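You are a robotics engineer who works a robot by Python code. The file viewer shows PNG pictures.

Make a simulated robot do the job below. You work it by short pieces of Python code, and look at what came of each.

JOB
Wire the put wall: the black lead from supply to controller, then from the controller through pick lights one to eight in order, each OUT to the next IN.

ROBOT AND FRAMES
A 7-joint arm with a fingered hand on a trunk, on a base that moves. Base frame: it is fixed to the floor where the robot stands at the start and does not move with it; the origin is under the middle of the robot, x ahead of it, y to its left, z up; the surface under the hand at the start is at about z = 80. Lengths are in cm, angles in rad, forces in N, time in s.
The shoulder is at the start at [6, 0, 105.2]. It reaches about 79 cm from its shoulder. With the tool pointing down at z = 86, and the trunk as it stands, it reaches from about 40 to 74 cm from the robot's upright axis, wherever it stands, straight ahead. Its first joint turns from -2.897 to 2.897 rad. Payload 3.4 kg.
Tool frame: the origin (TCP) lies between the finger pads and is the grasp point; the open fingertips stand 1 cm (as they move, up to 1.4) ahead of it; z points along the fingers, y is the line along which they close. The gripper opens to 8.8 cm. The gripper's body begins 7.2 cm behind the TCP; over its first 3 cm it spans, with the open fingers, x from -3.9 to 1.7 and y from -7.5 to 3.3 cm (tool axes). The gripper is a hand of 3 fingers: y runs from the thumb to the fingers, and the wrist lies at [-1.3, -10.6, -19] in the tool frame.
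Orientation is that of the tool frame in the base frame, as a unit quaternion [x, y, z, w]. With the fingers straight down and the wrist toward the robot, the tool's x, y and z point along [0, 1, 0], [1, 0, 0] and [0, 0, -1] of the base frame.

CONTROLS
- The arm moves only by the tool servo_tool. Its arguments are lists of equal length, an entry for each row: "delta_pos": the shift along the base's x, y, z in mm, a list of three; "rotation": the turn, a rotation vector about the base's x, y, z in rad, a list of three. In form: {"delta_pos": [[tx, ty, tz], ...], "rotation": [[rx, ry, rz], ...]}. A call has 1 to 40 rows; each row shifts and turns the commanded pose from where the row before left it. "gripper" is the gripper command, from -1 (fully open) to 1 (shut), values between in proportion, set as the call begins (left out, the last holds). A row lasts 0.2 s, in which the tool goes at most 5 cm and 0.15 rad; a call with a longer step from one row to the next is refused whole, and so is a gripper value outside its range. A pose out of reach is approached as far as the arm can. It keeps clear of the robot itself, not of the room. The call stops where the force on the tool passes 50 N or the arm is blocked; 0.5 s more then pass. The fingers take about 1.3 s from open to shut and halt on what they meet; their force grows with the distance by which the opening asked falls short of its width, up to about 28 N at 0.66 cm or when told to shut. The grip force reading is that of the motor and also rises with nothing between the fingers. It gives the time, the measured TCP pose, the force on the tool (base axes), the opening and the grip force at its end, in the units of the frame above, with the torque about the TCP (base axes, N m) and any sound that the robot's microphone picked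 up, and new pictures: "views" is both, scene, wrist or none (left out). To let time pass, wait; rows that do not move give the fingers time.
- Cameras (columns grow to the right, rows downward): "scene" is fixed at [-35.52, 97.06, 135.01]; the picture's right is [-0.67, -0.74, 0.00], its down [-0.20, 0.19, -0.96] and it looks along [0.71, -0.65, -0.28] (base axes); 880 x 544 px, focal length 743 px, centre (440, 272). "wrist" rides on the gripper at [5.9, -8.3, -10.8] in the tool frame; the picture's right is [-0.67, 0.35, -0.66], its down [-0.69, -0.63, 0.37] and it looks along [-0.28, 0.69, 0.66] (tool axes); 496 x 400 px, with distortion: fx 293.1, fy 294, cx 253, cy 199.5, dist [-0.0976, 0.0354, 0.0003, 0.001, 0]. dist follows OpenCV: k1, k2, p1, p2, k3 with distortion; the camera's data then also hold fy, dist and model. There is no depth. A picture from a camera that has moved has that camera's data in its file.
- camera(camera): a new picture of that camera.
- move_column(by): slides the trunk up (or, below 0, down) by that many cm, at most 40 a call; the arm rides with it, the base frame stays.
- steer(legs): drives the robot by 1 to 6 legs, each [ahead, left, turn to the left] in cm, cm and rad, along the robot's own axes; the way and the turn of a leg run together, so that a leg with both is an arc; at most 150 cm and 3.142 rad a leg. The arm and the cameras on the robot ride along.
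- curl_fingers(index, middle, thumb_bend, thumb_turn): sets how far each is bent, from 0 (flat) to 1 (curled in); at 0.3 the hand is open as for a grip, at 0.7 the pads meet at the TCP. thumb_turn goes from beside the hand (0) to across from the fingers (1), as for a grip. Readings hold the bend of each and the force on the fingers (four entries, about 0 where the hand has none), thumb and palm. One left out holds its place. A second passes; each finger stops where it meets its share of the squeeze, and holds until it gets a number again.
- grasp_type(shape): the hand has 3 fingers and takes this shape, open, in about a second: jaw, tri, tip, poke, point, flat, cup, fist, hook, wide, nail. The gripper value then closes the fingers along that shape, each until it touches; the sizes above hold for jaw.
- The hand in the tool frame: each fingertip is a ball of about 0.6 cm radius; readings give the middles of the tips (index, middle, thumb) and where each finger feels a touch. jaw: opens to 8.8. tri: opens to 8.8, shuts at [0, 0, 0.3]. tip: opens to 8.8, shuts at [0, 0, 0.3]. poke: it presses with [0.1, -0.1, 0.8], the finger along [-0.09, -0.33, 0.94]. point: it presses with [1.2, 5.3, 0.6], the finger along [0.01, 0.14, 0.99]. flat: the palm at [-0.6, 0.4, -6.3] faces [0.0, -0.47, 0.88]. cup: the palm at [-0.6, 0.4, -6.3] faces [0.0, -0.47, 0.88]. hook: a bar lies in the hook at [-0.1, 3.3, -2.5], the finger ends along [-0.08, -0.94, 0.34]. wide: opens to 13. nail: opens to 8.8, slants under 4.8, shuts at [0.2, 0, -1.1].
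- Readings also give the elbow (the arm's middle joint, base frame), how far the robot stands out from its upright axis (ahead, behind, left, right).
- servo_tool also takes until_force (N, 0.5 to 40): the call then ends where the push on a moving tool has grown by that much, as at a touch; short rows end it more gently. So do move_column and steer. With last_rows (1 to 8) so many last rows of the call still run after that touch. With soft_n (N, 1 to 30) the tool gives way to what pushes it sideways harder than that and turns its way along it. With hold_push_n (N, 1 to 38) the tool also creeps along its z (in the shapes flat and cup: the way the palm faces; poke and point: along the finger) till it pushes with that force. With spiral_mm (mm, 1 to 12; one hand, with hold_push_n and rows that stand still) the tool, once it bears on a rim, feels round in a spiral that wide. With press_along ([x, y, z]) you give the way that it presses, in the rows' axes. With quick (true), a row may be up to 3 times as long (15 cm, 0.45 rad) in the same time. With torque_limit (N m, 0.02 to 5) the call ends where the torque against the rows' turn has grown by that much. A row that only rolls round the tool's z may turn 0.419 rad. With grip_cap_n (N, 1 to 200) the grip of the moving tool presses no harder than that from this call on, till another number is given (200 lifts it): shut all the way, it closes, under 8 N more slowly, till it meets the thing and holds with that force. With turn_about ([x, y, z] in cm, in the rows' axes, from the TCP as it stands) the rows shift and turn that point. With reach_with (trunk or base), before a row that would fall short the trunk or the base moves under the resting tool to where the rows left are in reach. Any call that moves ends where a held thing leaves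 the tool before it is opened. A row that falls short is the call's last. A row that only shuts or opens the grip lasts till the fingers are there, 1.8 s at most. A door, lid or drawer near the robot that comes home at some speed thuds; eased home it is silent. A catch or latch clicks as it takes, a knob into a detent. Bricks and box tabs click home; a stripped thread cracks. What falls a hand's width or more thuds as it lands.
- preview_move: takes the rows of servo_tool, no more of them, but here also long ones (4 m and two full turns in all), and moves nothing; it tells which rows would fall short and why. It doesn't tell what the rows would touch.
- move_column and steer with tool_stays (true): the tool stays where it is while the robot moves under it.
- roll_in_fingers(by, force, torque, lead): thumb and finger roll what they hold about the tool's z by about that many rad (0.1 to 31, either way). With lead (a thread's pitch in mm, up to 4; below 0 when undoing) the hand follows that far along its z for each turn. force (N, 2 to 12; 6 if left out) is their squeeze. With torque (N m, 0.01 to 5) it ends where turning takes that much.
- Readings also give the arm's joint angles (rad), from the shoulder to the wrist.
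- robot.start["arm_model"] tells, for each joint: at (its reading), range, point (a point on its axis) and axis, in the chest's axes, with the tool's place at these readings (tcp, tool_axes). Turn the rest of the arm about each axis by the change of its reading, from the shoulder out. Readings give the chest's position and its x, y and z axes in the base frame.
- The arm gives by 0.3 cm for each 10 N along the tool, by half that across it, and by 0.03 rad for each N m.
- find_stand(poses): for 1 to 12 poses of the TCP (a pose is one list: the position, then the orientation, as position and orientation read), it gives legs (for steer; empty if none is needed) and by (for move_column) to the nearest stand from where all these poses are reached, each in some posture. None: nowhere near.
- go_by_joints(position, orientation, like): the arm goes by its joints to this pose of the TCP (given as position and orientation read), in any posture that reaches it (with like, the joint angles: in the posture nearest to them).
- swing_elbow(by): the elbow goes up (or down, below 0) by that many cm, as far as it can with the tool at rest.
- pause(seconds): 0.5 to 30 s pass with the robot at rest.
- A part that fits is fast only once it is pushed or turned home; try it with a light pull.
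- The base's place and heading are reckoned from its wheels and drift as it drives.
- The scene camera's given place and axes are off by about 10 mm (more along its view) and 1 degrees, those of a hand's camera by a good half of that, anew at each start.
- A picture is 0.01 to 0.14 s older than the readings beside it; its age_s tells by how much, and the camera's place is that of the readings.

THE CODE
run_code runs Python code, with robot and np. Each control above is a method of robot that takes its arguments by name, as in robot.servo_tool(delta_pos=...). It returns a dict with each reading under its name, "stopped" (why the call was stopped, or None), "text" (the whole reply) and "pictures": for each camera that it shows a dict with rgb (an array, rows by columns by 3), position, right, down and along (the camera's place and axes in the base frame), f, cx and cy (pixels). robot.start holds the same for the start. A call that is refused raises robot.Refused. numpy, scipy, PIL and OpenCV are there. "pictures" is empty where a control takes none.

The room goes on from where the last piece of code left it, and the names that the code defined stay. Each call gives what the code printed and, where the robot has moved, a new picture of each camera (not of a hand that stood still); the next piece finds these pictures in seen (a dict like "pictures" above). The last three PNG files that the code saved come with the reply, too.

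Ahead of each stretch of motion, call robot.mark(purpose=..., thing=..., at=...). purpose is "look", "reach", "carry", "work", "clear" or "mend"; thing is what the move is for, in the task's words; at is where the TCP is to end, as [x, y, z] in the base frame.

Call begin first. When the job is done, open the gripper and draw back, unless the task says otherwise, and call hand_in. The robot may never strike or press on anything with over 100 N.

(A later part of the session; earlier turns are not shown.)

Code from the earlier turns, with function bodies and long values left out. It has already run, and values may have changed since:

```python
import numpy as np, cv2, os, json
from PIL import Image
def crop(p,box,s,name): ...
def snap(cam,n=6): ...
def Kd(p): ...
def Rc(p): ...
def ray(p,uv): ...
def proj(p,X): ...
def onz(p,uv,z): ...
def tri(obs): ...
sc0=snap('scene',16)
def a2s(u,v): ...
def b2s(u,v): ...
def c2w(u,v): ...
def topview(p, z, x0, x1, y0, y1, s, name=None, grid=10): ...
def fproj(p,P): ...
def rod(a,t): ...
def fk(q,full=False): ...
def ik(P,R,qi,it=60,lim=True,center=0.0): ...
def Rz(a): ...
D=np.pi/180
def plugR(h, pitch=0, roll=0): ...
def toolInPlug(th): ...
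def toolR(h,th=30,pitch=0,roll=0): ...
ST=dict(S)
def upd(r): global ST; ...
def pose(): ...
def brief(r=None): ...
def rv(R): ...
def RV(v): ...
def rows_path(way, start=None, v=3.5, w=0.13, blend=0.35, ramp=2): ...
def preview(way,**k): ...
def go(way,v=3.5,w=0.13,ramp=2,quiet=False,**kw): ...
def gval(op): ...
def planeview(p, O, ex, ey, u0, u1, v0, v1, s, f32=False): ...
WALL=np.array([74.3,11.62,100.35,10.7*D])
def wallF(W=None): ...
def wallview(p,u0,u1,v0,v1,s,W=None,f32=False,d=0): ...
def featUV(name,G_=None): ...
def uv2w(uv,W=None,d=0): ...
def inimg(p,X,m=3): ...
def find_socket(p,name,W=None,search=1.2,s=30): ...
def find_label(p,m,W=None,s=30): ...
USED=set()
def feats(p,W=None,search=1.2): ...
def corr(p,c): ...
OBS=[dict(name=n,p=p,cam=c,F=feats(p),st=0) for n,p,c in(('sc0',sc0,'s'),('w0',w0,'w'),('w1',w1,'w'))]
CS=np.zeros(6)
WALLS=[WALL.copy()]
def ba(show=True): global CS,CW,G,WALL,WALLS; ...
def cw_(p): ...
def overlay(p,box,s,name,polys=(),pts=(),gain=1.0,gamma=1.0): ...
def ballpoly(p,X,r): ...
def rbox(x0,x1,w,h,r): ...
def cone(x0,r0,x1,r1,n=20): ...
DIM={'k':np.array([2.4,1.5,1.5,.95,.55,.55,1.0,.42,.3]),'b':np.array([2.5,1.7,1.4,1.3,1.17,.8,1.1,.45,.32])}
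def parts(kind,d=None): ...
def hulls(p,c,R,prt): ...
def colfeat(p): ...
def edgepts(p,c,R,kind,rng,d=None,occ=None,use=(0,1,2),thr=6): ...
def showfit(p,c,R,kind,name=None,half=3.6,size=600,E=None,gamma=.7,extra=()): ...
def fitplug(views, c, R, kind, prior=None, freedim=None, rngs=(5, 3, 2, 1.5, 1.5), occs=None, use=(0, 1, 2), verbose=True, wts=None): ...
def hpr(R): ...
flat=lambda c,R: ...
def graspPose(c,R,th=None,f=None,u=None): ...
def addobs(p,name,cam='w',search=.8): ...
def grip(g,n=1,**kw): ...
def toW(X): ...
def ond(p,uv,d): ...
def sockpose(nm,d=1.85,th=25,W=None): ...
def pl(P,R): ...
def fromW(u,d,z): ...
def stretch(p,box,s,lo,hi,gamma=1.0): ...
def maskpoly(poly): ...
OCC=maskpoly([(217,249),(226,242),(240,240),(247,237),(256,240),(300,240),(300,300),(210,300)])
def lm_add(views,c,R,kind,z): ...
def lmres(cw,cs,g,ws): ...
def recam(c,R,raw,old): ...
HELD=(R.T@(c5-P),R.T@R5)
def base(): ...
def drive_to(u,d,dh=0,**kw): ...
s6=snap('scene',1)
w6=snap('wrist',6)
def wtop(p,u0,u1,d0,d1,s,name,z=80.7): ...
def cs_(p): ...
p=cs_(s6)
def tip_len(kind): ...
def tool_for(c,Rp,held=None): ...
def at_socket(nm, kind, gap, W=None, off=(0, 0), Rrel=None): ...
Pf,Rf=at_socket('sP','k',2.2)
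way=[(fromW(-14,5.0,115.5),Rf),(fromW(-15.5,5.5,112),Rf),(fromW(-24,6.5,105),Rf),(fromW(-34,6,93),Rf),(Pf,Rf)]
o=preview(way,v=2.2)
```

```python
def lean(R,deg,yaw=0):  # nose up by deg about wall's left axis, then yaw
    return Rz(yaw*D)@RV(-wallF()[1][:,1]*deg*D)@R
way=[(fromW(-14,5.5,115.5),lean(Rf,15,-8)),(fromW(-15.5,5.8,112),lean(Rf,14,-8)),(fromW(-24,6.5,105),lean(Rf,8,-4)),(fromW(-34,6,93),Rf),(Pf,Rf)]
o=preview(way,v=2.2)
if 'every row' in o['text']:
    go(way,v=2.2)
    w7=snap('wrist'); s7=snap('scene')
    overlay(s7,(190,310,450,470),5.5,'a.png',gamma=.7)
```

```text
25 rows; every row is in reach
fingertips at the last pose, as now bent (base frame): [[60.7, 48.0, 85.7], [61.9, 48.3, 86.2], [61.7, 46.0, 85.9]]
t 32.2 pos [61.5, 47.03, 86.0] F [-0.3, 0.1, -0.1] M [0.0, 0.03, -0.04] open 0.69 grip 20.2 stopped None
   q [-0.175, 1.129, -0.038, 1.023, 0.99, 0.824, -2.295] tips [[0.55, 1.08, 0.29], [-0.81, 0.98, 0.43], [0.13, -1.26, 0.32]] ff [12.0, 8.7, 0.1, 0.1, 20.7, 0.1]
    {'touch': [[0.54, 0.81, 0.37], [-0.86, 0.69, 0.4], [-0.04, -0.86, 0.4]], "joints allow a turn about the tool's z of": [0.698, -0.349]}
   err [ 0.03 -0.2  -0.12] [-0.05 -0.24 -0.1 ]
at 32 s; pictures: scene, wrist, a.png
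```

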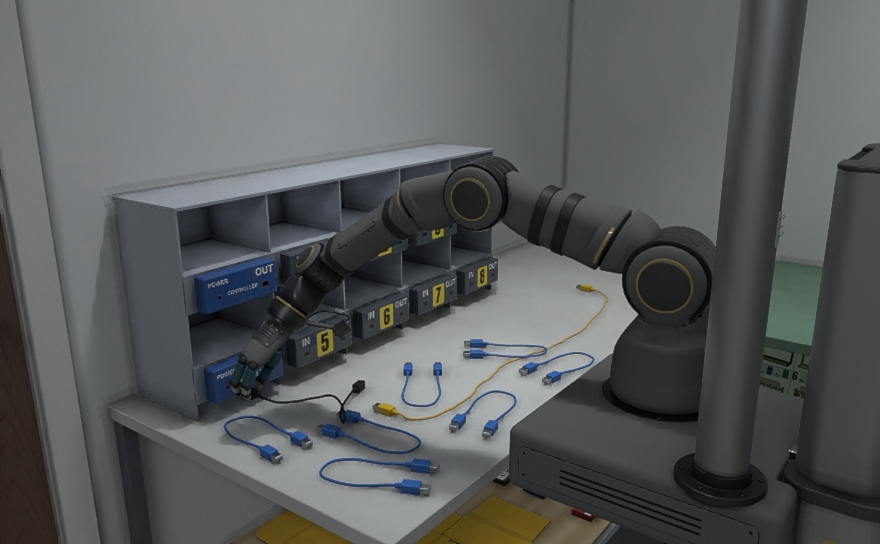

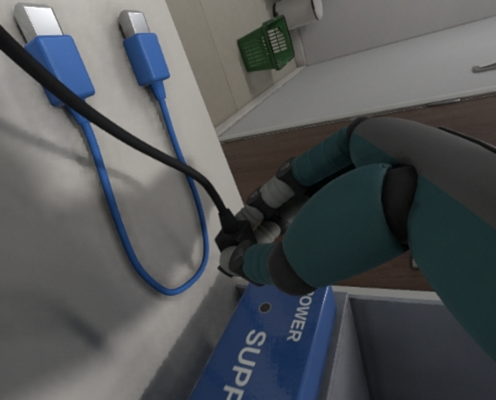

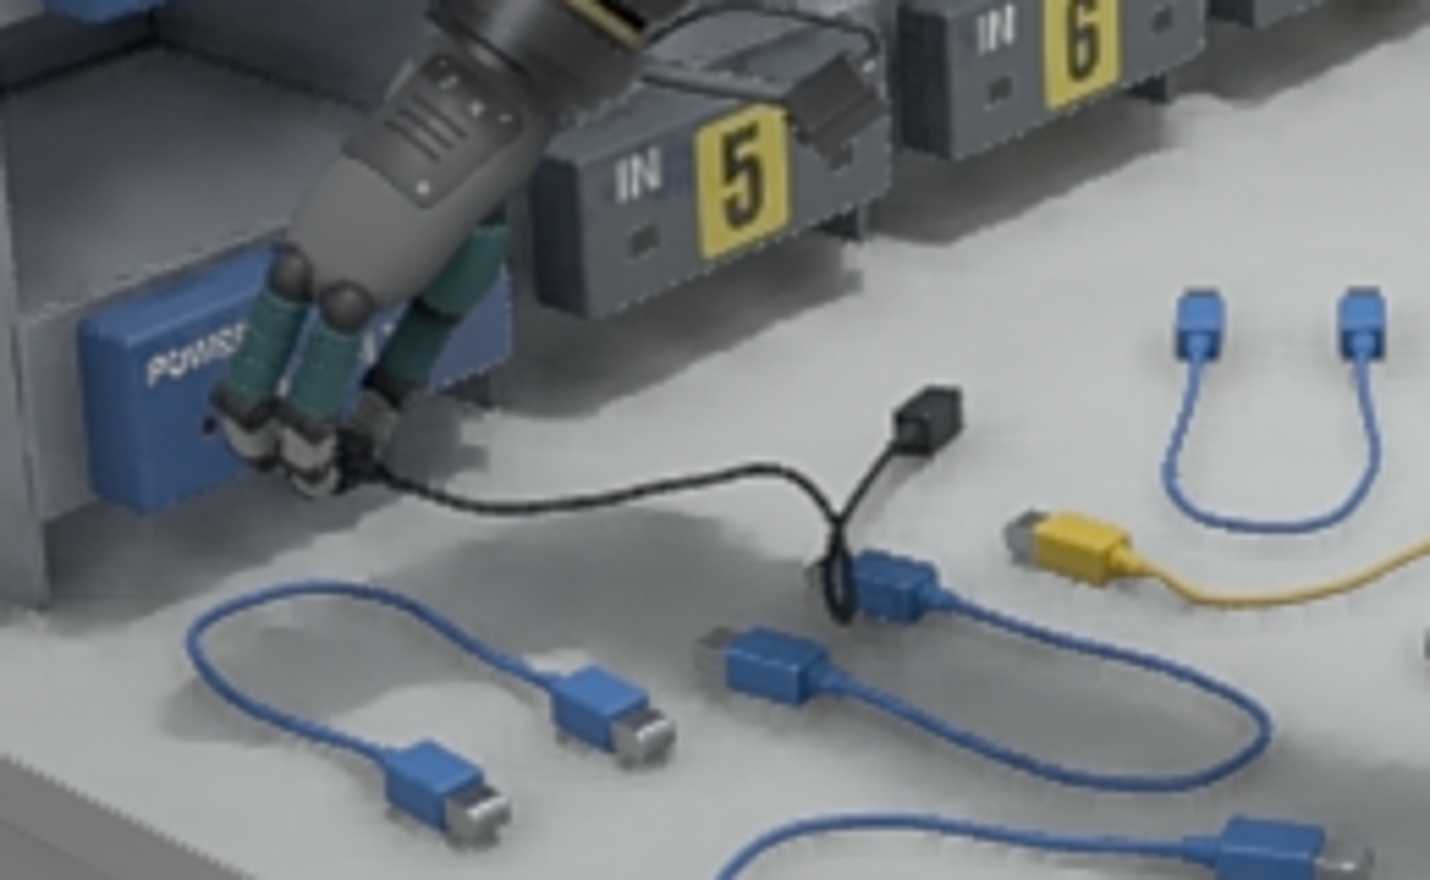

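```python
addobs(w7,'w7',search=.8); ba()
def refit_held(raw,kind,occ,sig=(.04,.07),name=None,use=(0,2),rngs=(2.5,1.5,1.5)):
    global HELD
    P,R=pose(); ct,Rt=HELD
    c,Q,_,E=fitplug([cw_(raw)],P+R@ct,R@Rt,kind,lambda c,Q:np.r_[rv(Q@(R@Rt).T)/sig[0],(c-P-R@ct)/sig[1]],occs=[occ],use=use,rngs=rngs,verbose=False)
    HELD=(R.T@(c-P),R.T@Q); Rw=wallF()[1]
    print('held',HELD[0],'n',len(E[0]),'rel wall hpr',hpr(Rw.T@Q),'tip uvd',tipW(kind))
    return c,Q,E[0]
def tipW(kind):
    P,R=pose(); X=P+R@(HELD[0]+HELD[1][:,0]*tip_len(kind)); w=toW(X); return np.array([w[0],w[2]-WALL[2],w[1]])
c,Q,E=refit_held(w7,'k',OCC)
pw=cw_(w7); t=np.linspace(0,6.28,20)
ring=fproj(pw,np.array([uv2w(featUV('sP')+.3*np.array([np.cos(a),np.sin(a)])) for a in t]))
overlay(w7,(190,190,330,340),7,'a.png',[(h[0],(255,0,0)) for h in hulls(pw,c,Q,parts('k'))]+[(ring,(0,255,0))],gamma=.6)
u=OBS[-1]['F'].get('sP'); print(toW(ond(pw,u,0))-[0,0,WALL[2]])
```

```text
w7 ['sP']
CW [0.09 0.87 0.26] [-0.1   0.38 -0.2 ] sd [0.06 0.06 0.05] [0.1  0.04 0.06]
CS [ 0.68 -1.03 -0.3 ] [-0.38  0.34  0.49]
G [ 17.    15.     4.5    1.98   2.97  -1.58   0.   -38.5    0.   -29.5 ] sd [0.   0.   0.   0.01 0.01 0.01 0.   0.   0.   0.  ]
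WALL [ 73.67  10.39 100.4 ] 10.518407714844077 sd [0.08 0.07 0.07] 0.1194166091271569
  sc0 51 rms 0.12 mean [ 0. -0.] []
  w0 38 rms 0.19 mean [ 0.22 -0.1 ] []
  w1 12 rms 0.31 mean [-0.42  0.03] []
  w2 5 rms 0.8 mean [0.25 1.1 ] []
  w5 27 rms 0.21 mean [0.24 0.03] []
  w6 13 rms 0.28 mean [0.33 0.07] []
  w7 1 rms 0.08 mean [-0.11 -0.04] []
held [-0.45  0.12  0.75] n 55 rel wall hpr [ 0.05 -0.24 -1.39] tip uvd [-38.45 -14.9    2.29]
[-38.5    0.   -14.99]
at 32 s; pictures: a.png
```

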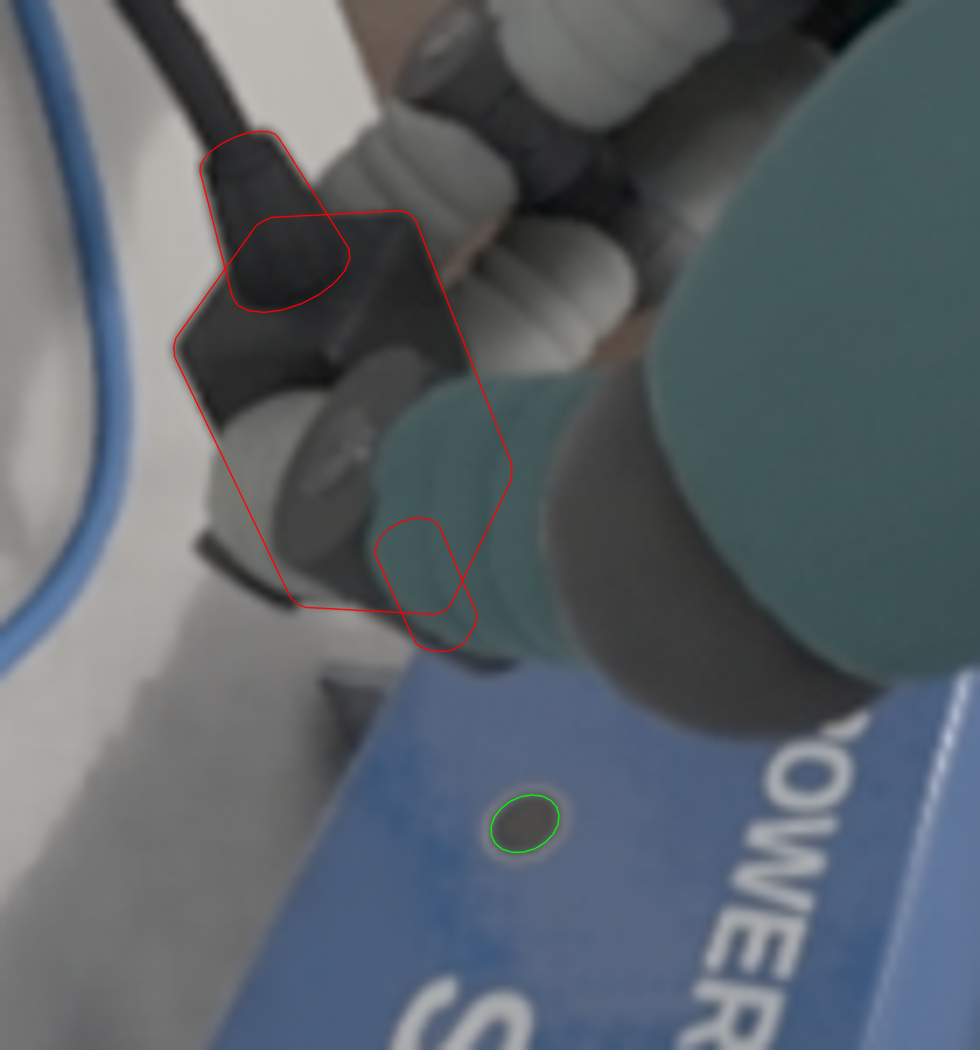

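```python
HELD=(np.array([-.41,.07,.8]),HELD[1])
robot.mark(purpose='work',thing='black plug into the supply socket',at=at_socket('sP','k',-1.0)[0].tolist())
def Fw(r=None):
    r=r or ST; f=np.array(r.get('mean force',r['contact_force']))@wallF()[1]; return np.array([-f[1],f[2],-f[0]])
go([at_socket('sP','k',.8),at_socket('sP','k',-.7)],v=.5,ramp=1,until_force=4,grip_cap_n=28)
print('tip',tipW('k'),'F(u,v,d)',Fw())
w8=snap('wrist'); c,Q,E=refit_held(w8,'k',OCC)
showfit(cw_(w8),c,Q,'k','a.png',size=700,gamma=.6)
```

```text
t 34.2 pos [64.32, 47.83, 86.13] F [-2.5, -0.7, -1.1] M [0.01, 0.07, 0.04] open 0.64 grip 27.7 stopped None
   q [-0.168, 1.318, -0.073, 0.672, 0.941, 0.948, -2.149] tips [[0.42, 0.99, 0.4], [-0.81, 0.98, 0.43], [0.13, -1.26, 0.32]] ff [17.4, 9.9, 0.0, 0.1, 26.6, 0.0]
    {'touch': [[0.49, 0.63, 0.27], [-0.8, 0.72, 0.38], [-0.02, -0.92, 0.35]], "joints allow a turn about the tool's z of": [0.698, 0.0]}
   err [-0.12  0.16  0.16] [-0.16  0.13  0.32]
tip [-38.69 -14.85  -0.61] F(u,v,d) [ 0.23 -1.1   2.59]
held [-0.26  0.03  0.78] n 54 rel wall hpr [-0.3   2.38  0.48] tip uvd [-38.61 -14.98  -0.46]
at 34 s; pictures: scene, wrist, a.png
```

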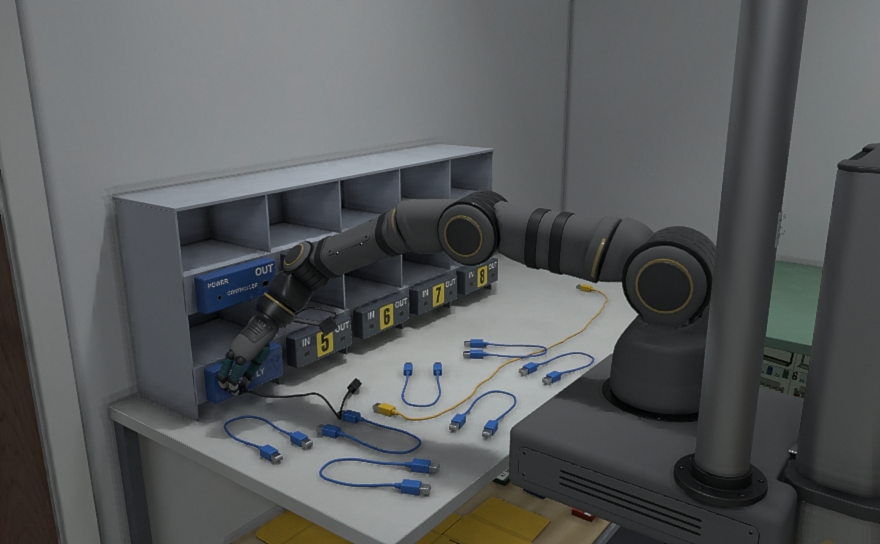

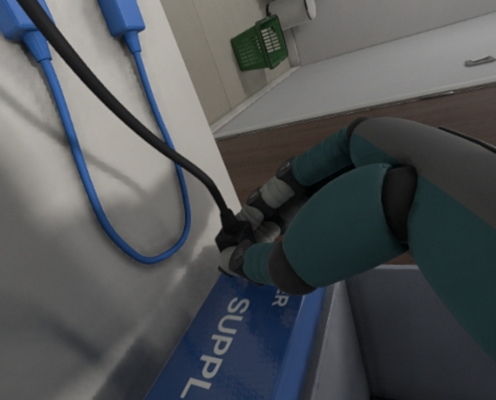

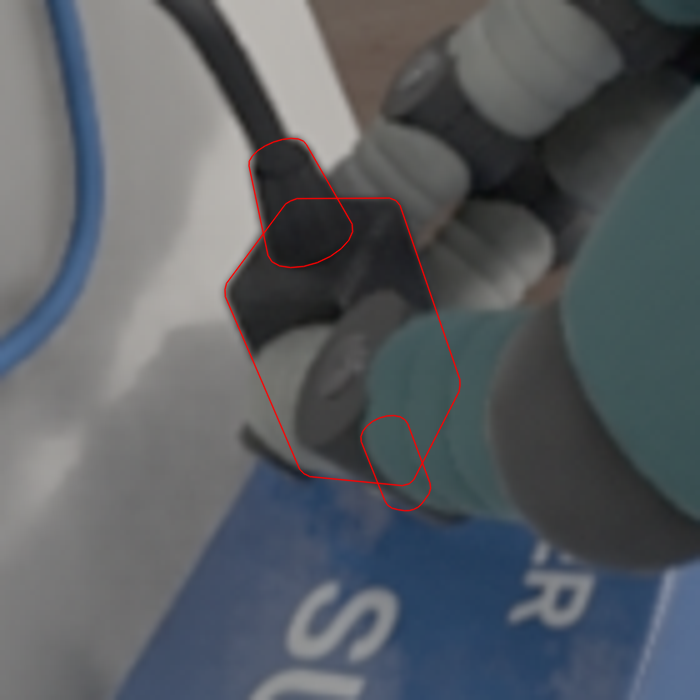

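```python
def press(n=15,rows=6,**kw):
    o=upd(robot.servo_tool(delta_pos=[[0,0,0]]*rows,rotation=[[0,0,0]]*rows,hold_push_n=n,press_along=wallF()[1][:,0].tolist(),**kw)); brief(o); return o
o=press(15,5); print(o['text'])
print('tip',tipW('k'),'F(u,v,d)',Fw())
w9=snap('wrist'); c,Q,E=refit_held(w9,'k',OCC); s9=snap('scene')
a=showfit(cw_(w9),c,Q,'k',size=700,gamma=.6); b=showfit(cs_(s9),c,Q,'k',size=700,gamma=.6,half=5)
Image.fromarray(np.concatenate([a,b],1)).save('a.png')
```

```text
t 35.7 pos [64.46, 47.97, 86.18] F [-12.8, -1.0, 0.0] M [-0.01, 0.05, 0.02] open 0.64 grip 28.0 stopped None
   q [-0.168, 1.375, -0.086, 0.567, 0.929, 0.986, -2.101] tips [[0.42, 0.99, 0.4], [-0.81, 0.98, 0.43], [0.18, -1.22, 0.28]] ff [19.2, 9.1, 0.0, 0.0, 26.7, 0.0]
    {'mean force': [-8.5, -0.52, -0.79], 'touch': [[0.45, 0.64, 0.32], [-0.78, 0.61, 0.43], [0.15, -0.93, 0.27]], "joints allow a turn about the tool's z of": [0.698, 0.0]}
t: 35.7
position: [64.46, 47.97, 86.18]
orientation: [-0.143, 0.969, 0.042, 0.194]
contact_force: [-12.8, -1.0, 0.0]
mean force: [-8.5, -0.52, -0.79]
moment: [-0.01, 0.05, 0.02]
opening: 0.64
finger_force: 28.0
shape: jaw
bend: [0.67, 0.66, 0.65, 1.0]
finger forces: [19.2, 9.1, 0.0, 0.0, 26.7, 0.0]
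fingertips: [[0.42, 0.99, 0.4], [-0.81, 0.98, 0.43], [0.18, -1.22, 0.28]]
touch: [[0.45, 0.64, 0.32], [-0.78, 0.61, 0.43], [0.15, -0.93, 0.27]]
joint angles: [-0.168, 1.375, -0.086, 0.567, 0.929, 0.986, -2.101]
elbow: [33.39, 25.95, 111.91]
joints allow a turn about the tool's z of: [0.698, 0.0]
trunk travel left (down, up): [-57.5, 1.5]
robot x, y, heading: [2.65, 16.41, 0.187]
stands out: [68.4, 27.8, 26.9, 27.6]
chest position: [2.61, 16.28, 110.14]
chest axes: [[0.9828, 0.1844, 0.0012], [-0.1844, 0.9828, -0.0009], [-0.0013, 0.0006, 1.0]]
tip [-38.72 -14.95  -0.62] F(u,v,d) [-1.04 -0.79  8.45]
held [-0.29 -0.13  0.76] n 55 rel wall hpr [-0.28  5.55  1.57] tip uvd [-38.57 -15.04  -0.65]
at 36 s; pictures: scene, wrist, a.png
```

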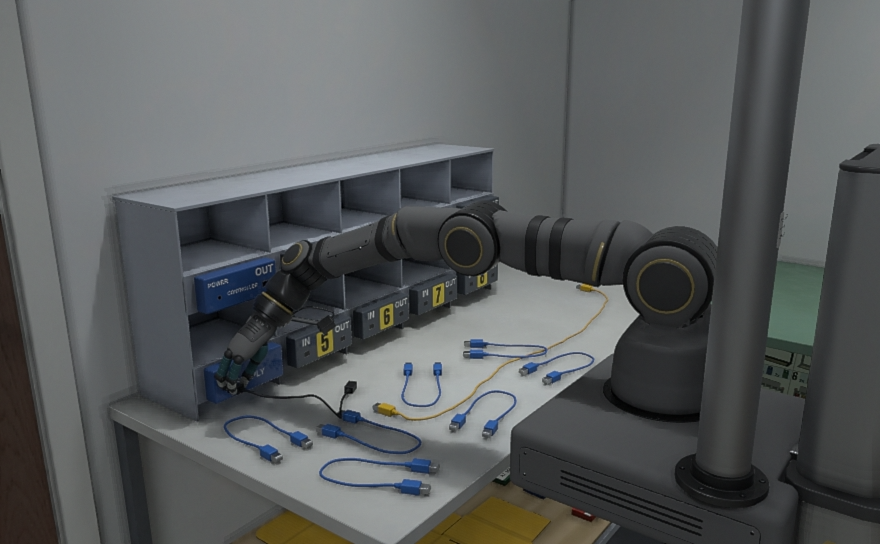

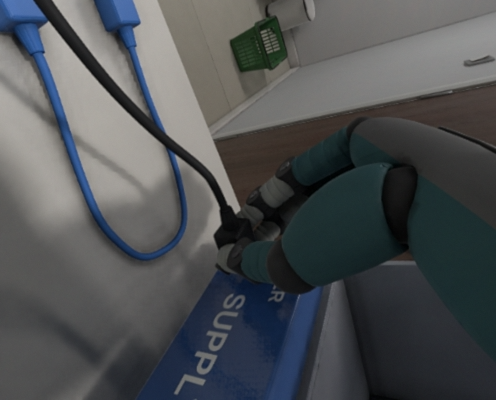

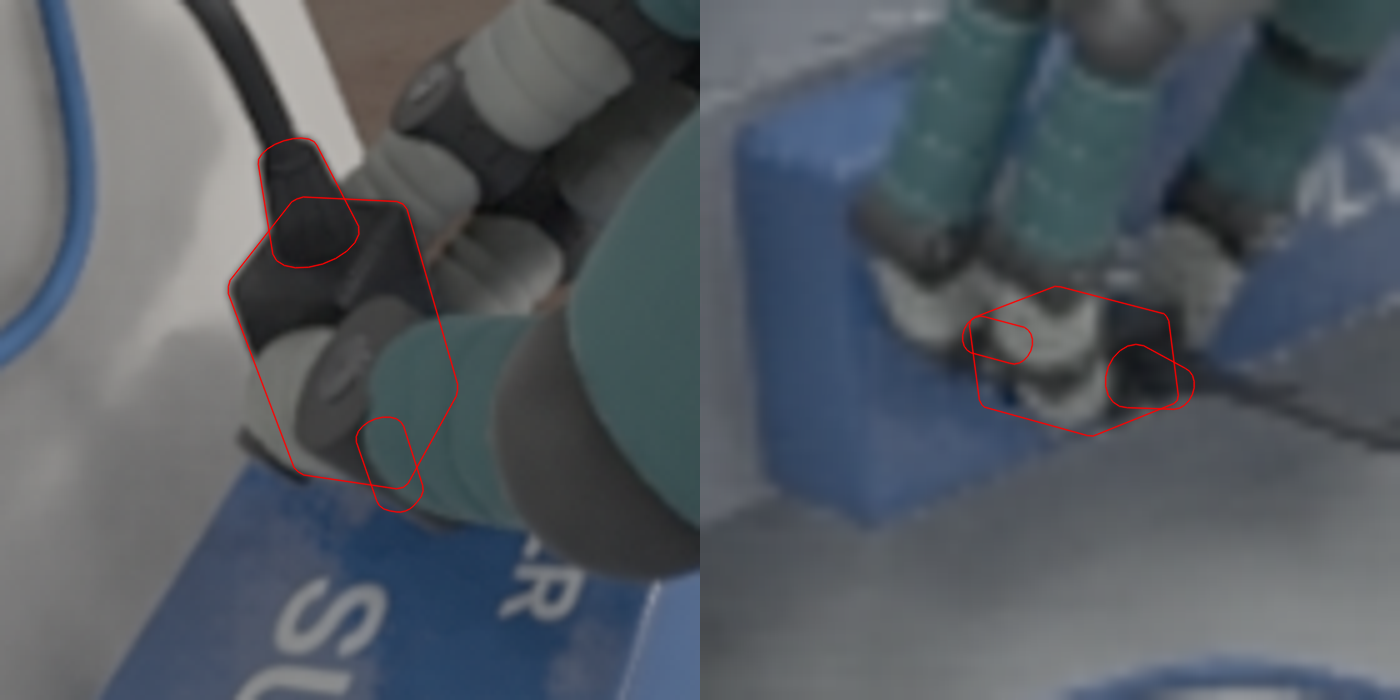

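```python
def pressmove(du,dv,n=15,rows=3,rest=4,**kw):
    Rw=wallF()[1]; d=(-Rw[:,1]*du+Rw[:,2]*dv)*10/rows
    o=upd(robot.servo_tool(delta_pos=[d.tolist()]*rows+[[0,0,0]]*rest,rotation=[[0,0,0]]*(rows+rest),hold_push_n=n,press_along=Rw[:,0].tolist(),**kw)); brief(o); return o
o=pressmove(.08,-.28,14)
print('tip',tipW('k'),'F(u,v,d)',Fw())
w9=snap('wrist'); c,Q,E=refit_held(w9,'k',OCC); s9=snap('scene')
a=showfit(cw_(w9),c,Q,'k',size=700,gamma=.6); b=showfit(cs_(s9),c,Q,'k',size=700,gamma=.6,half=5)
Image.fromarray(np.concatenate([a,b],1)).save('a.png')
```

```text
t 37.9 pos [64.8, 47.94, 86.07] F [-8.6, 1.5, 0.1] M [0.01, 0.04, 0.05] open 0.72 grip 28.0 stopped None
   q [-0.164, 1.407, -0.089, 0.517, 0.923, 0.997, -2.087] tips [[0.42, 0.99, 0.4], [-0.74, 1.01, 0.41], [0.18, -1.22, 0.28]] ff [18.9, 12.0, 0.0, 0.0, 27.9, 0.1]
    {'mean force': [-11.46, -0.37, 0.8], 'touch': [[0.53, 0.74, 0.3], [-0.7, 0.75, 0.41], [0.18, -0.91, 0.29]], "joints allow a turn about the tool's z of": [0.698, 0.0]}
tip [-38.48 -15.13  -0.98] F(u,v,d) [-1.73  0.8  11.33]
held [-0.31 -0.18  0.87] n 57 rel wall hpr [1.54 1.15 0.97] tip uvd [-38.51 -15.06  -1.06]
at 38 s; pictures: scene, wrist, a.png
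```

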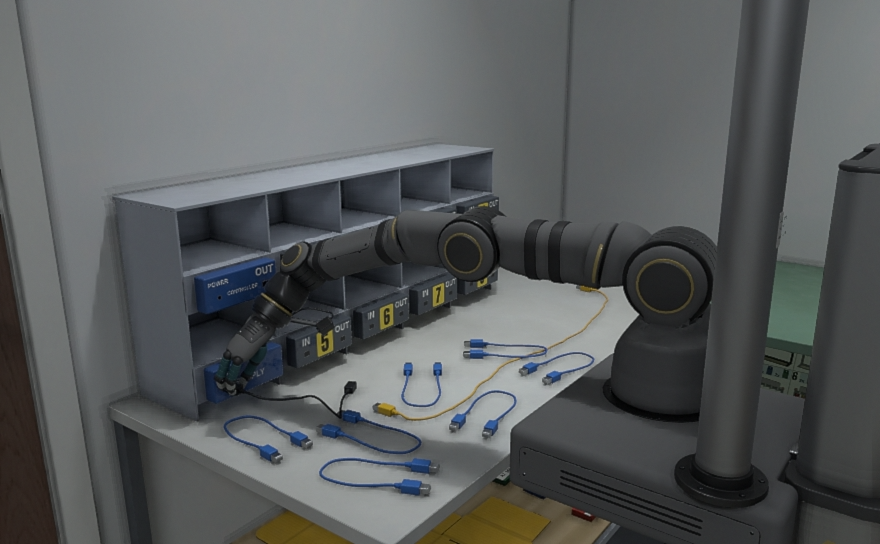

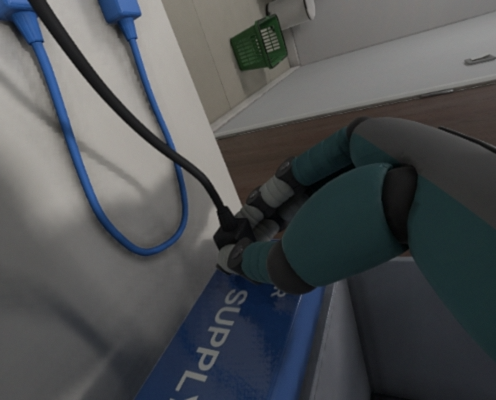

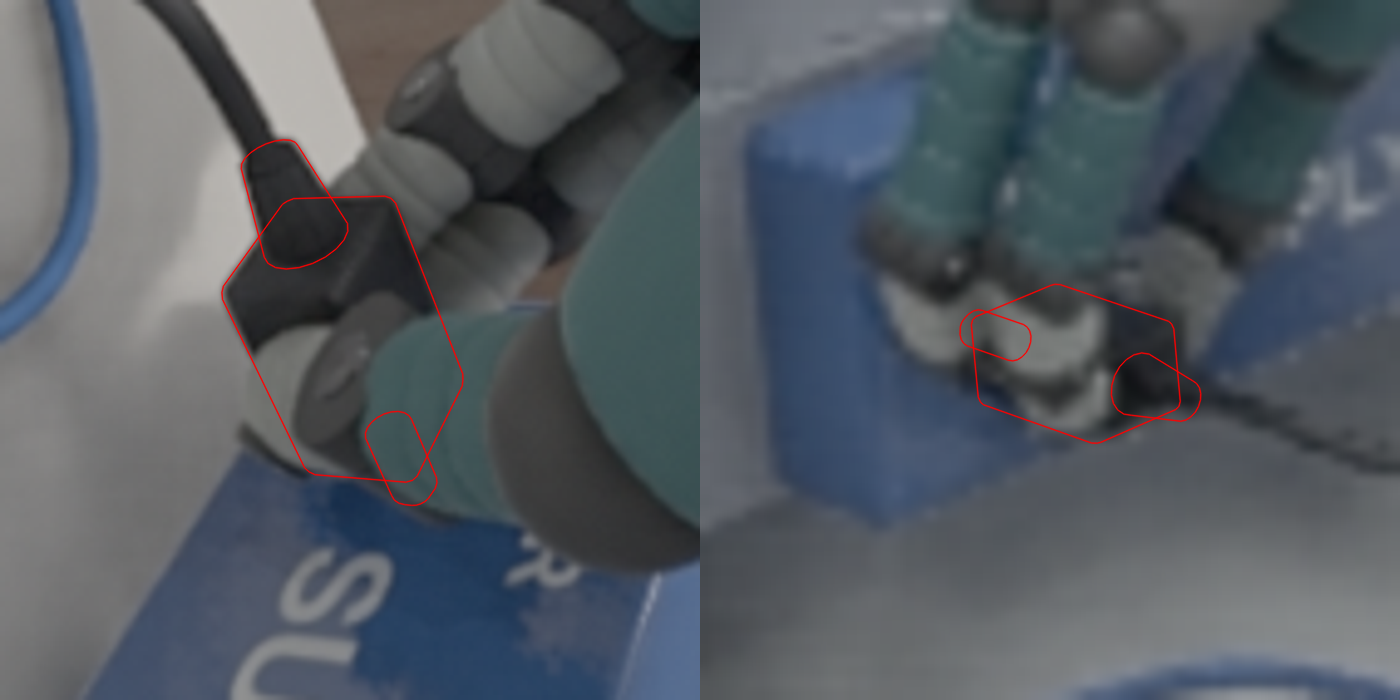

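```python
o=press(14,4); print('tip',tipW('k'),'F(u,v,d)',Fw())
def pull(n=2.5,rows=6):
    o=upd(robot.servo_tool(delta_pos=[[0,0,0]]*rows,rotation=[[0,0,0]]*rows,hold_push_n=n,press_along=(-wallF()[1][:,0]).tolist())); brief(o); return o
nv=wallF()[1][:,0]
def slide(dd,rows=3,rest=3,**kw):
    d=(-wallF()[1][:,0]*dd*10/rows).tolist()
    o=upd(robot.servo_tool(delta_pos=[d]*rows+[[0,0,0]]*rest,rotation=[[0,0,0]]*(rows+rest),**kw)); brief(o); return o
o=slide(.45); print('tip',tipW('k'),'F(u,v,d)',Fw())
w9=snap('wrist'); c,Q,E=refit_held(w9,'k',OCC)
```

```text
t 39.1 pos [65.13, 47.96, 85.84] F [-11.0, 0.1, -0.5] M [0.0, 0.06, 0.01] open 0.72 grip 28.0 stopped None
   q [-0.162, 1.443, -0.094, 0.447, 0.915, 1.019, -2.058] tips [[0.42, 0.99, 0.4], [-0.74, 1.01, 0.41], [0.18, -1.22, 0.28]] ff [19.2, 11.8, 0.0, 0.0, 27.8, 0.0]
    {'mean force': [-10.46, -0.03, 0.58], 'touch': [[0.49, 0.74, 0.31], [-0.68, 0.73, 0.34], [0.2, -0.93, 0.3]], "joints allow a turn about the tool's z of": [0.698, 0.0], 'heard': 'snap'}
tip [-38.47 -15.29  -1.39] F(u,v,d) [-1.88  0.58 10.29]
t 40.4 pos [64.89, 47.83, 85.9] F [-1.1, 1.4, -0.6] M [0.04, -0.02, 0.03] open 0.73 grip 28.3 stopped None
   q [-0.164, 1.384, -0.08, 0.56, 0.927, 0.976, -2.107] tips [[0.42, 0.99, 0.4], [-0.74, 1.01, 0.41], [0.01, -1.15, 0.32]] ff [18.1, 12.4, 0.0, 0.1, 28.1, 0.0]
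    {'mean force': [-1.02, 2.05, 0.21], 'touch': [[0.49, 0.68, 0.33], [-0.77, 0.69, 0.35], [0.04, -0.9, 0.3]], "joints allow a turn about the tool's z of": [0.698, 0.0]}
tip [-38.37 -15.22  -1.14] F(u,v,d) [-2.2   0.21  0.63]
held [-0.41 -0.06  0.8 ] n 55 rel wall hpr [ 2.42 -0.47 -0.11] tip uvd [-38.54 -15.06  -1.19]
at 40 s; pictures: scene, wrist
```

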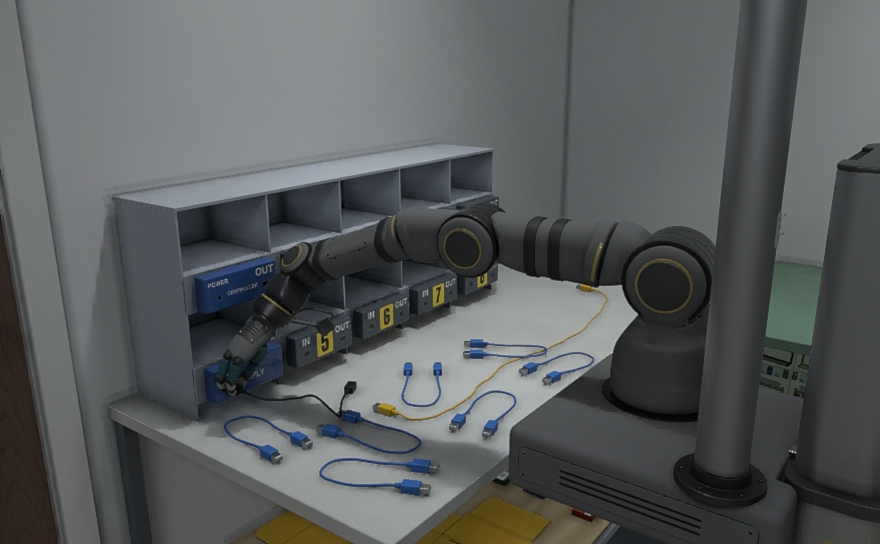

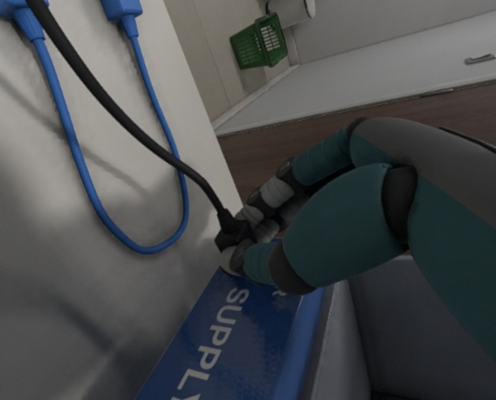

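```python
o=slide(.17,1,3); print('tip',tipW('k'),'F(u,v,d)',Fw())
s9=snap('scene',8)
p=cs_(s9)
c=onz(p,np.array([350.5,386.]),80.72); print(toW(c))
overlay(s9,(320,365,380,425),14,'a.png',gamma=.6)
```

```text
t 41.5 pos [64.89, 47.82, 85.91] F [3.1, 3.0, -1.2] M [0.02, -0.01, -0.03] open 0.75 grip 28.0 stopped None
   q [-0.164, 1.37, -0.077, 0.583, 0.929, 0.965, -2.119] tips [[0.42, 0.99, 0.4], [-0.52, 1.03, 0.4], [0.01, -1.15, 0.32]] ff [18.3, 14.2, 0.1, 0.0, 28.9, 0.0]
    {'mean force': [2.53, 2.99, -1.24], 'touch': [[0.53, 0.73, 0.29], [-0.45, 0.68, 0.31], [-0.02, -0.95, 0.37]], "joints allow a turn about the tool's z of": [0.698, 0.0]}
tip [-38.53 -15.04  -1.19] F(u,v,d) [-2.48 -1.24 -3.03]
[-19.57   8.55  80.72]
at 42 s; pictures: scene, wrist, a.png
```

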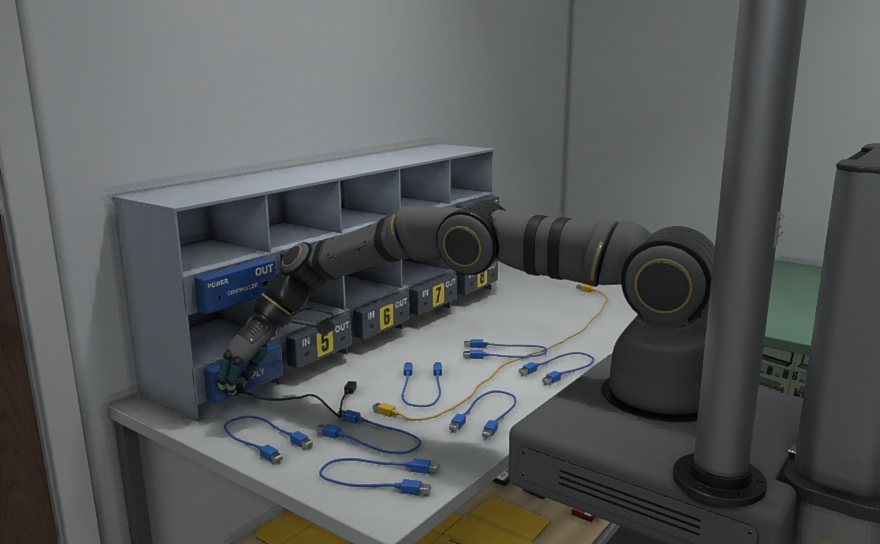

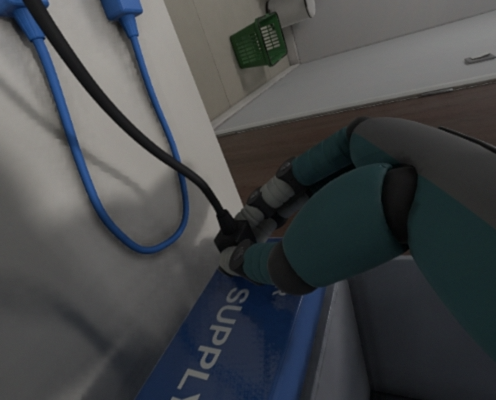

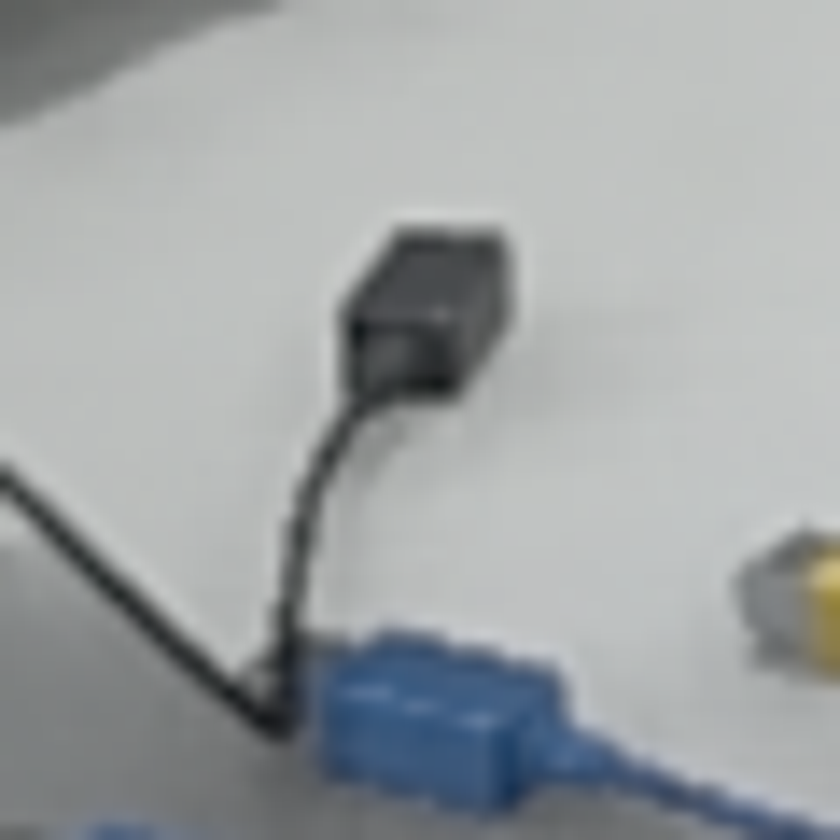

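```python
USED.add('sP')
ZP=80.73
def flatz(z=None,sz=.05,sr=.02): return lambda c,R:np.r_[R[2,:2]/sr,(c[2]-(ZP if z is None else z))/sz]
c,R,_,E=fitplug([p],c,plugR(-58),'k',flatz(),rngs=(2,1.5,1.5))
ck,Rk_=c,plugR(hpr(R)[0])
P,R=pose()
robot.mark(purpose='clear',thing='black plug in the supply',at=(P+[0,0,5]-nv*3).tolist())
grip(gval(3.6))
Pg,Rg=graspPose(ck,Rk_,45)
robot.mark(purpose='reach',thing='black lead, second plug',at=Pg.tolist())
way=[(P+[0,0,4.5]-nv*3,R),(fromW(-31,9,92),Rz(-25*D)@R),(Pg+[0,0,6.5]-Rk_[:,0]*1.5,Rg)]
o=preview(way)
if 'every row' in o['text']:
    go(way,v=3)
    o=upd(robot.grasp_type(shape='tip')); brief(o); print(o['bend'])
    w10=snap('wrist'); s10=snap('scene')
    overlay(s10,(190,290,450,450),5.5,'a.png',gamma=.7)
```

```text
plug [61.41 28.38 80.73] h,p,r [-51.48   0.45  -0.01] n [21] med [np.float64(0.18)] sd [0.1  0.08 0.05] [1.1  1.   1.39] 
t 44.0 pos [64.79, 47.76, 85.81] F [0.2, -0.1, -0.3] M [0.01, -0.01, 0.0] open 3.58 grip 0.0 stopped None
   q [-0.166, 1.368, -0.079, 0.586, 0.929, 0.965, -2.117] tips [[0.48, 2.4, 0.4], [-0.99, 2.34, 0.36], [-0.01, -2.47, 0.27]] ff [0.0, 0.0, 0.1, 0.0, 0.0, 0.0]
    {'mean force': [0.14, 0.65, 0.2], "joints allow a turn about the tool's z of": [0.698, 0.0]}
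14 rows; every row is in reach
fingertips at the last pose, as now bent (base frame): [[61.9, 31.5, 87.2], [62.5, 30.7, 88.2], [58.2, 28.3, 87.7]]
t 48.0 pos [60.13, 29.83, 87.81] F [-0.2, -0.2, -0.1] M [0.02, -0.01, 0.02] open 3.59 grip 0.0 stopped None
   q [-1.066, 1.127, -1.002, 1.878, 2.88, 0.255, -2.84] tips [[0.48, 2.4, 0.4], [-0.99, 2.34, 0.36], [-0.01, -2.47, 0.27]] ff [0.0, 0.1, 0.1, 0.0, 0.1, 0.0]
    {"joints allow a turn about the tool's z of": [2.443, -0.349]}
   err [-0.01 -0.16  0.05] [ 0.32 -0.43  0.13]
t 48.9 pos [60.12, 29.83, 87.81] F [-0.1, 0.9, -0.3] M [-0.01, 0.01, -0.02] open 8.61 grip 0.1 stopped None
   q [-1.066, 1.126, -1.002, 1.878, 2.88, 0.255, -2.84] tips [[-0.04, 4.9, 0.14], [-0.83, -0.25, -3.58], [-0.02, -4.94, 0.16]] ff [0.1, 0.0, 0.0, 0.1, 0.0, 0.0]
[0.31, 0.91, 0.31, 0.97]
at 49 s; pictures: scene, wrist, a.png
```

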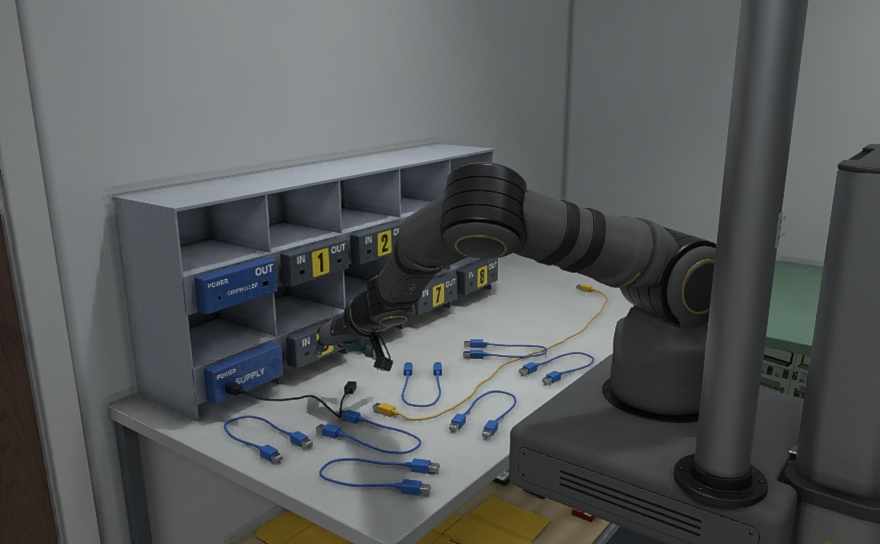

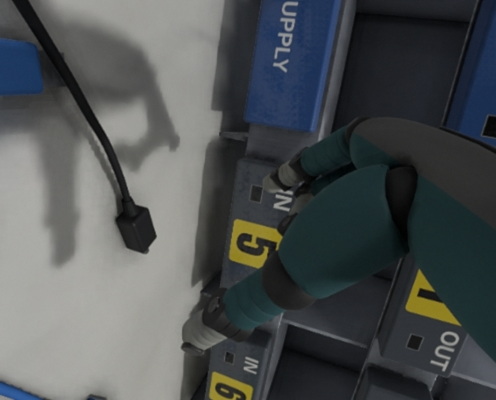

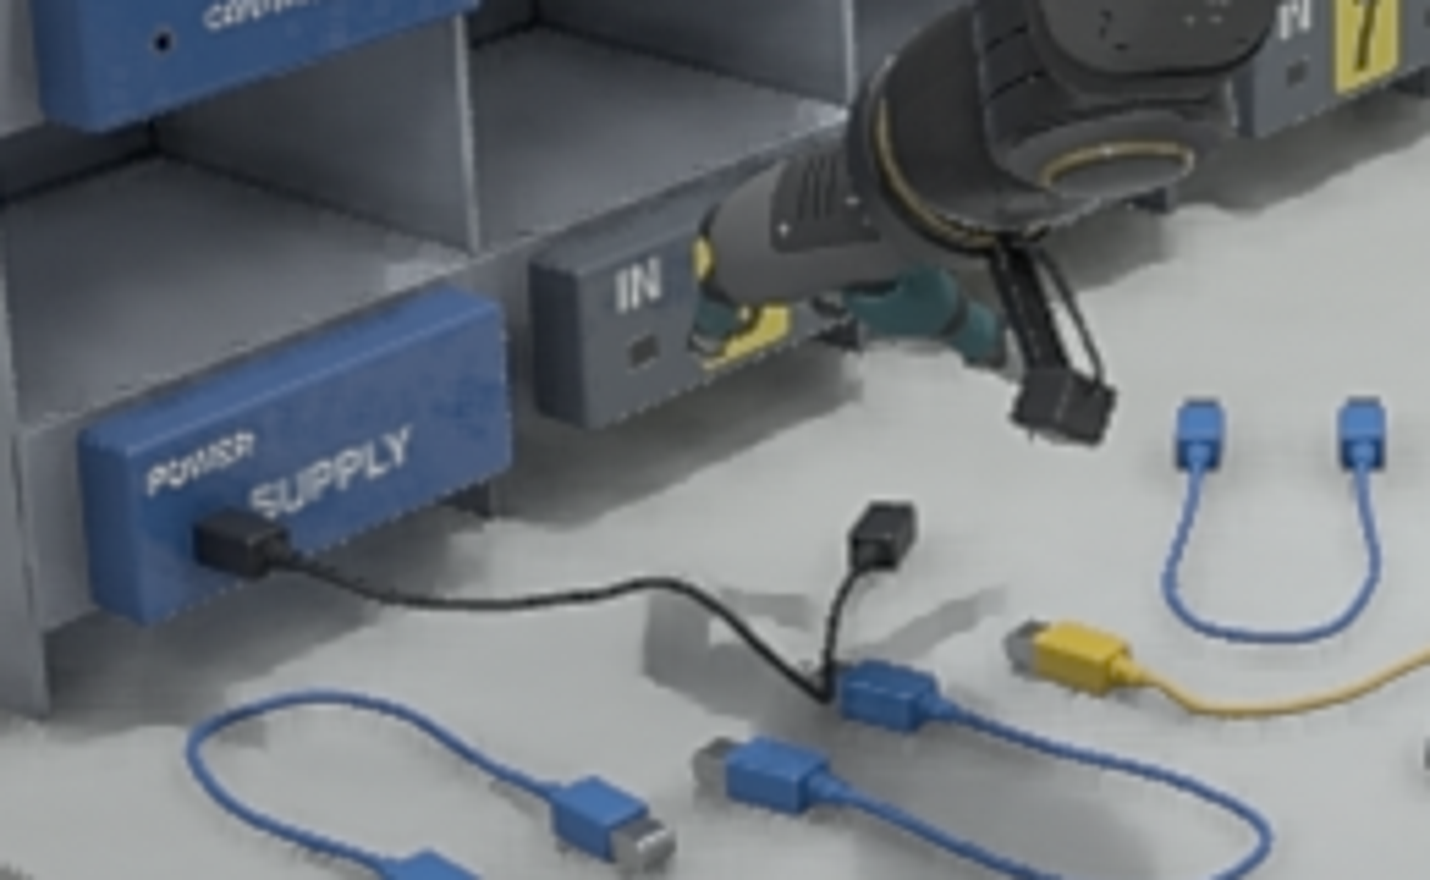

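```python
addobs(w10,'w10'); ba()
c,R,_,E=fitplug([cw_(w10),cs_(s10)],ck,Rk_,'k',flatz(sz=.15,sr=.1))
a=showfit(cw_(w10),c,R,'k',size=600,gamma=.6); b=showfit(cs_(s10),c,R,'k',size=600,gamma=.6,half=4)
Image.fromarray(np.concatenate([a,b],1)).save('a.png')
ck,Rk_=c,plugR(hpr(R)[0]); print(ST['elbow'])
def pinchPose(c,R,th=45,f=.35,u=.1):
    # fingertip centres (tool z=.3) at f behind the plug centre and u above
    Rt=R@toolInPlug(th); return c-R[:,0]*f+R[:,2]*u-Rt[:,2]*.32,Rt
Pg,Rg=pinchPose(ck,Rk_); print(Pg)
preview([(Pg+[0,0,1.5],Rg),(Pg,Rg)],v=1.5)
P2,R2=tool_for(uv2w(featUV('cP'),None,4),wallF()[1],(Rg.T@(ck-Pg),Rg.T@Rk_))
preview([(Pg,Rg),(Pg+[0,0,8],Rg),(P2-nv*4,R2),(P2+nv*3,R2)])
```

```text
w10 ['1O', '5I', '6I']
CW [0.06 0.85 0.35] [-0.09  0.37 -0.22] sd [0.09 0.05 0.05] [0.1  0.04 0.06]
CS [ 0.65 -0.96 -0.28] [-0.38  0.32  0.48]
G [ 17.    15.     4.5    1.98   2.97  -1.58   0.   -38.5    0.   -29.5 ] sd [0.   0.   0.   0.01 0.01 0.01 0.   0.   0.   0.  ]
WALL [ 73.66  10.48 100.31] 10.484838215300005 sd [0.06 0.06 0.1 ] 0.11480392690377846
  sc0 51 rms 0.12 mean [ 0. -0.] []
  w0 38 rms 0.16 mean [ 0.11 -0.14] []
  w1 12 rms 0.4 mean [-0.54 -0.13] []
  w2 5 rms 0.66 mean [0.13 0.91] []
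  w5 27 rms 0.3 mean [0.24 0.3 ] []
  w6 13 rms 0.27 mean [ 0.32 -0.08] []
  w7 1 rms 0.21 mean [-0.28 -0.06] []
  w10 3 rms 1.05 mean [1.45 0.21] []
plug [61.44 28.46 80.44] h,p,r [-53.18   0.06  -0.31] n [85, 21] med [np.float64(0.07), np.float64(0.35)] sd [0.04 0.01 0.03] [0.86 0.45 0.39] 
[18.84, 39.47, 119.95]
[61.1  28.92 80.76]
7 rows; every row is in reach
fingertips at the last pose, as now bent (base frame): [[65.1, 31.9, 80.6], [59.7, 30.5, 83.9], [57.3, 26.0, 80.7]]
17 rows; every row is in reach
fingertips at the last pose, as now bent (base frame): [[64.4, 53.1, 100.5], [63.2, 47.6, 103.8], [66.1, 43.4, 100.6]]
at 49 s; pictures: scene, wrist, a.png
```

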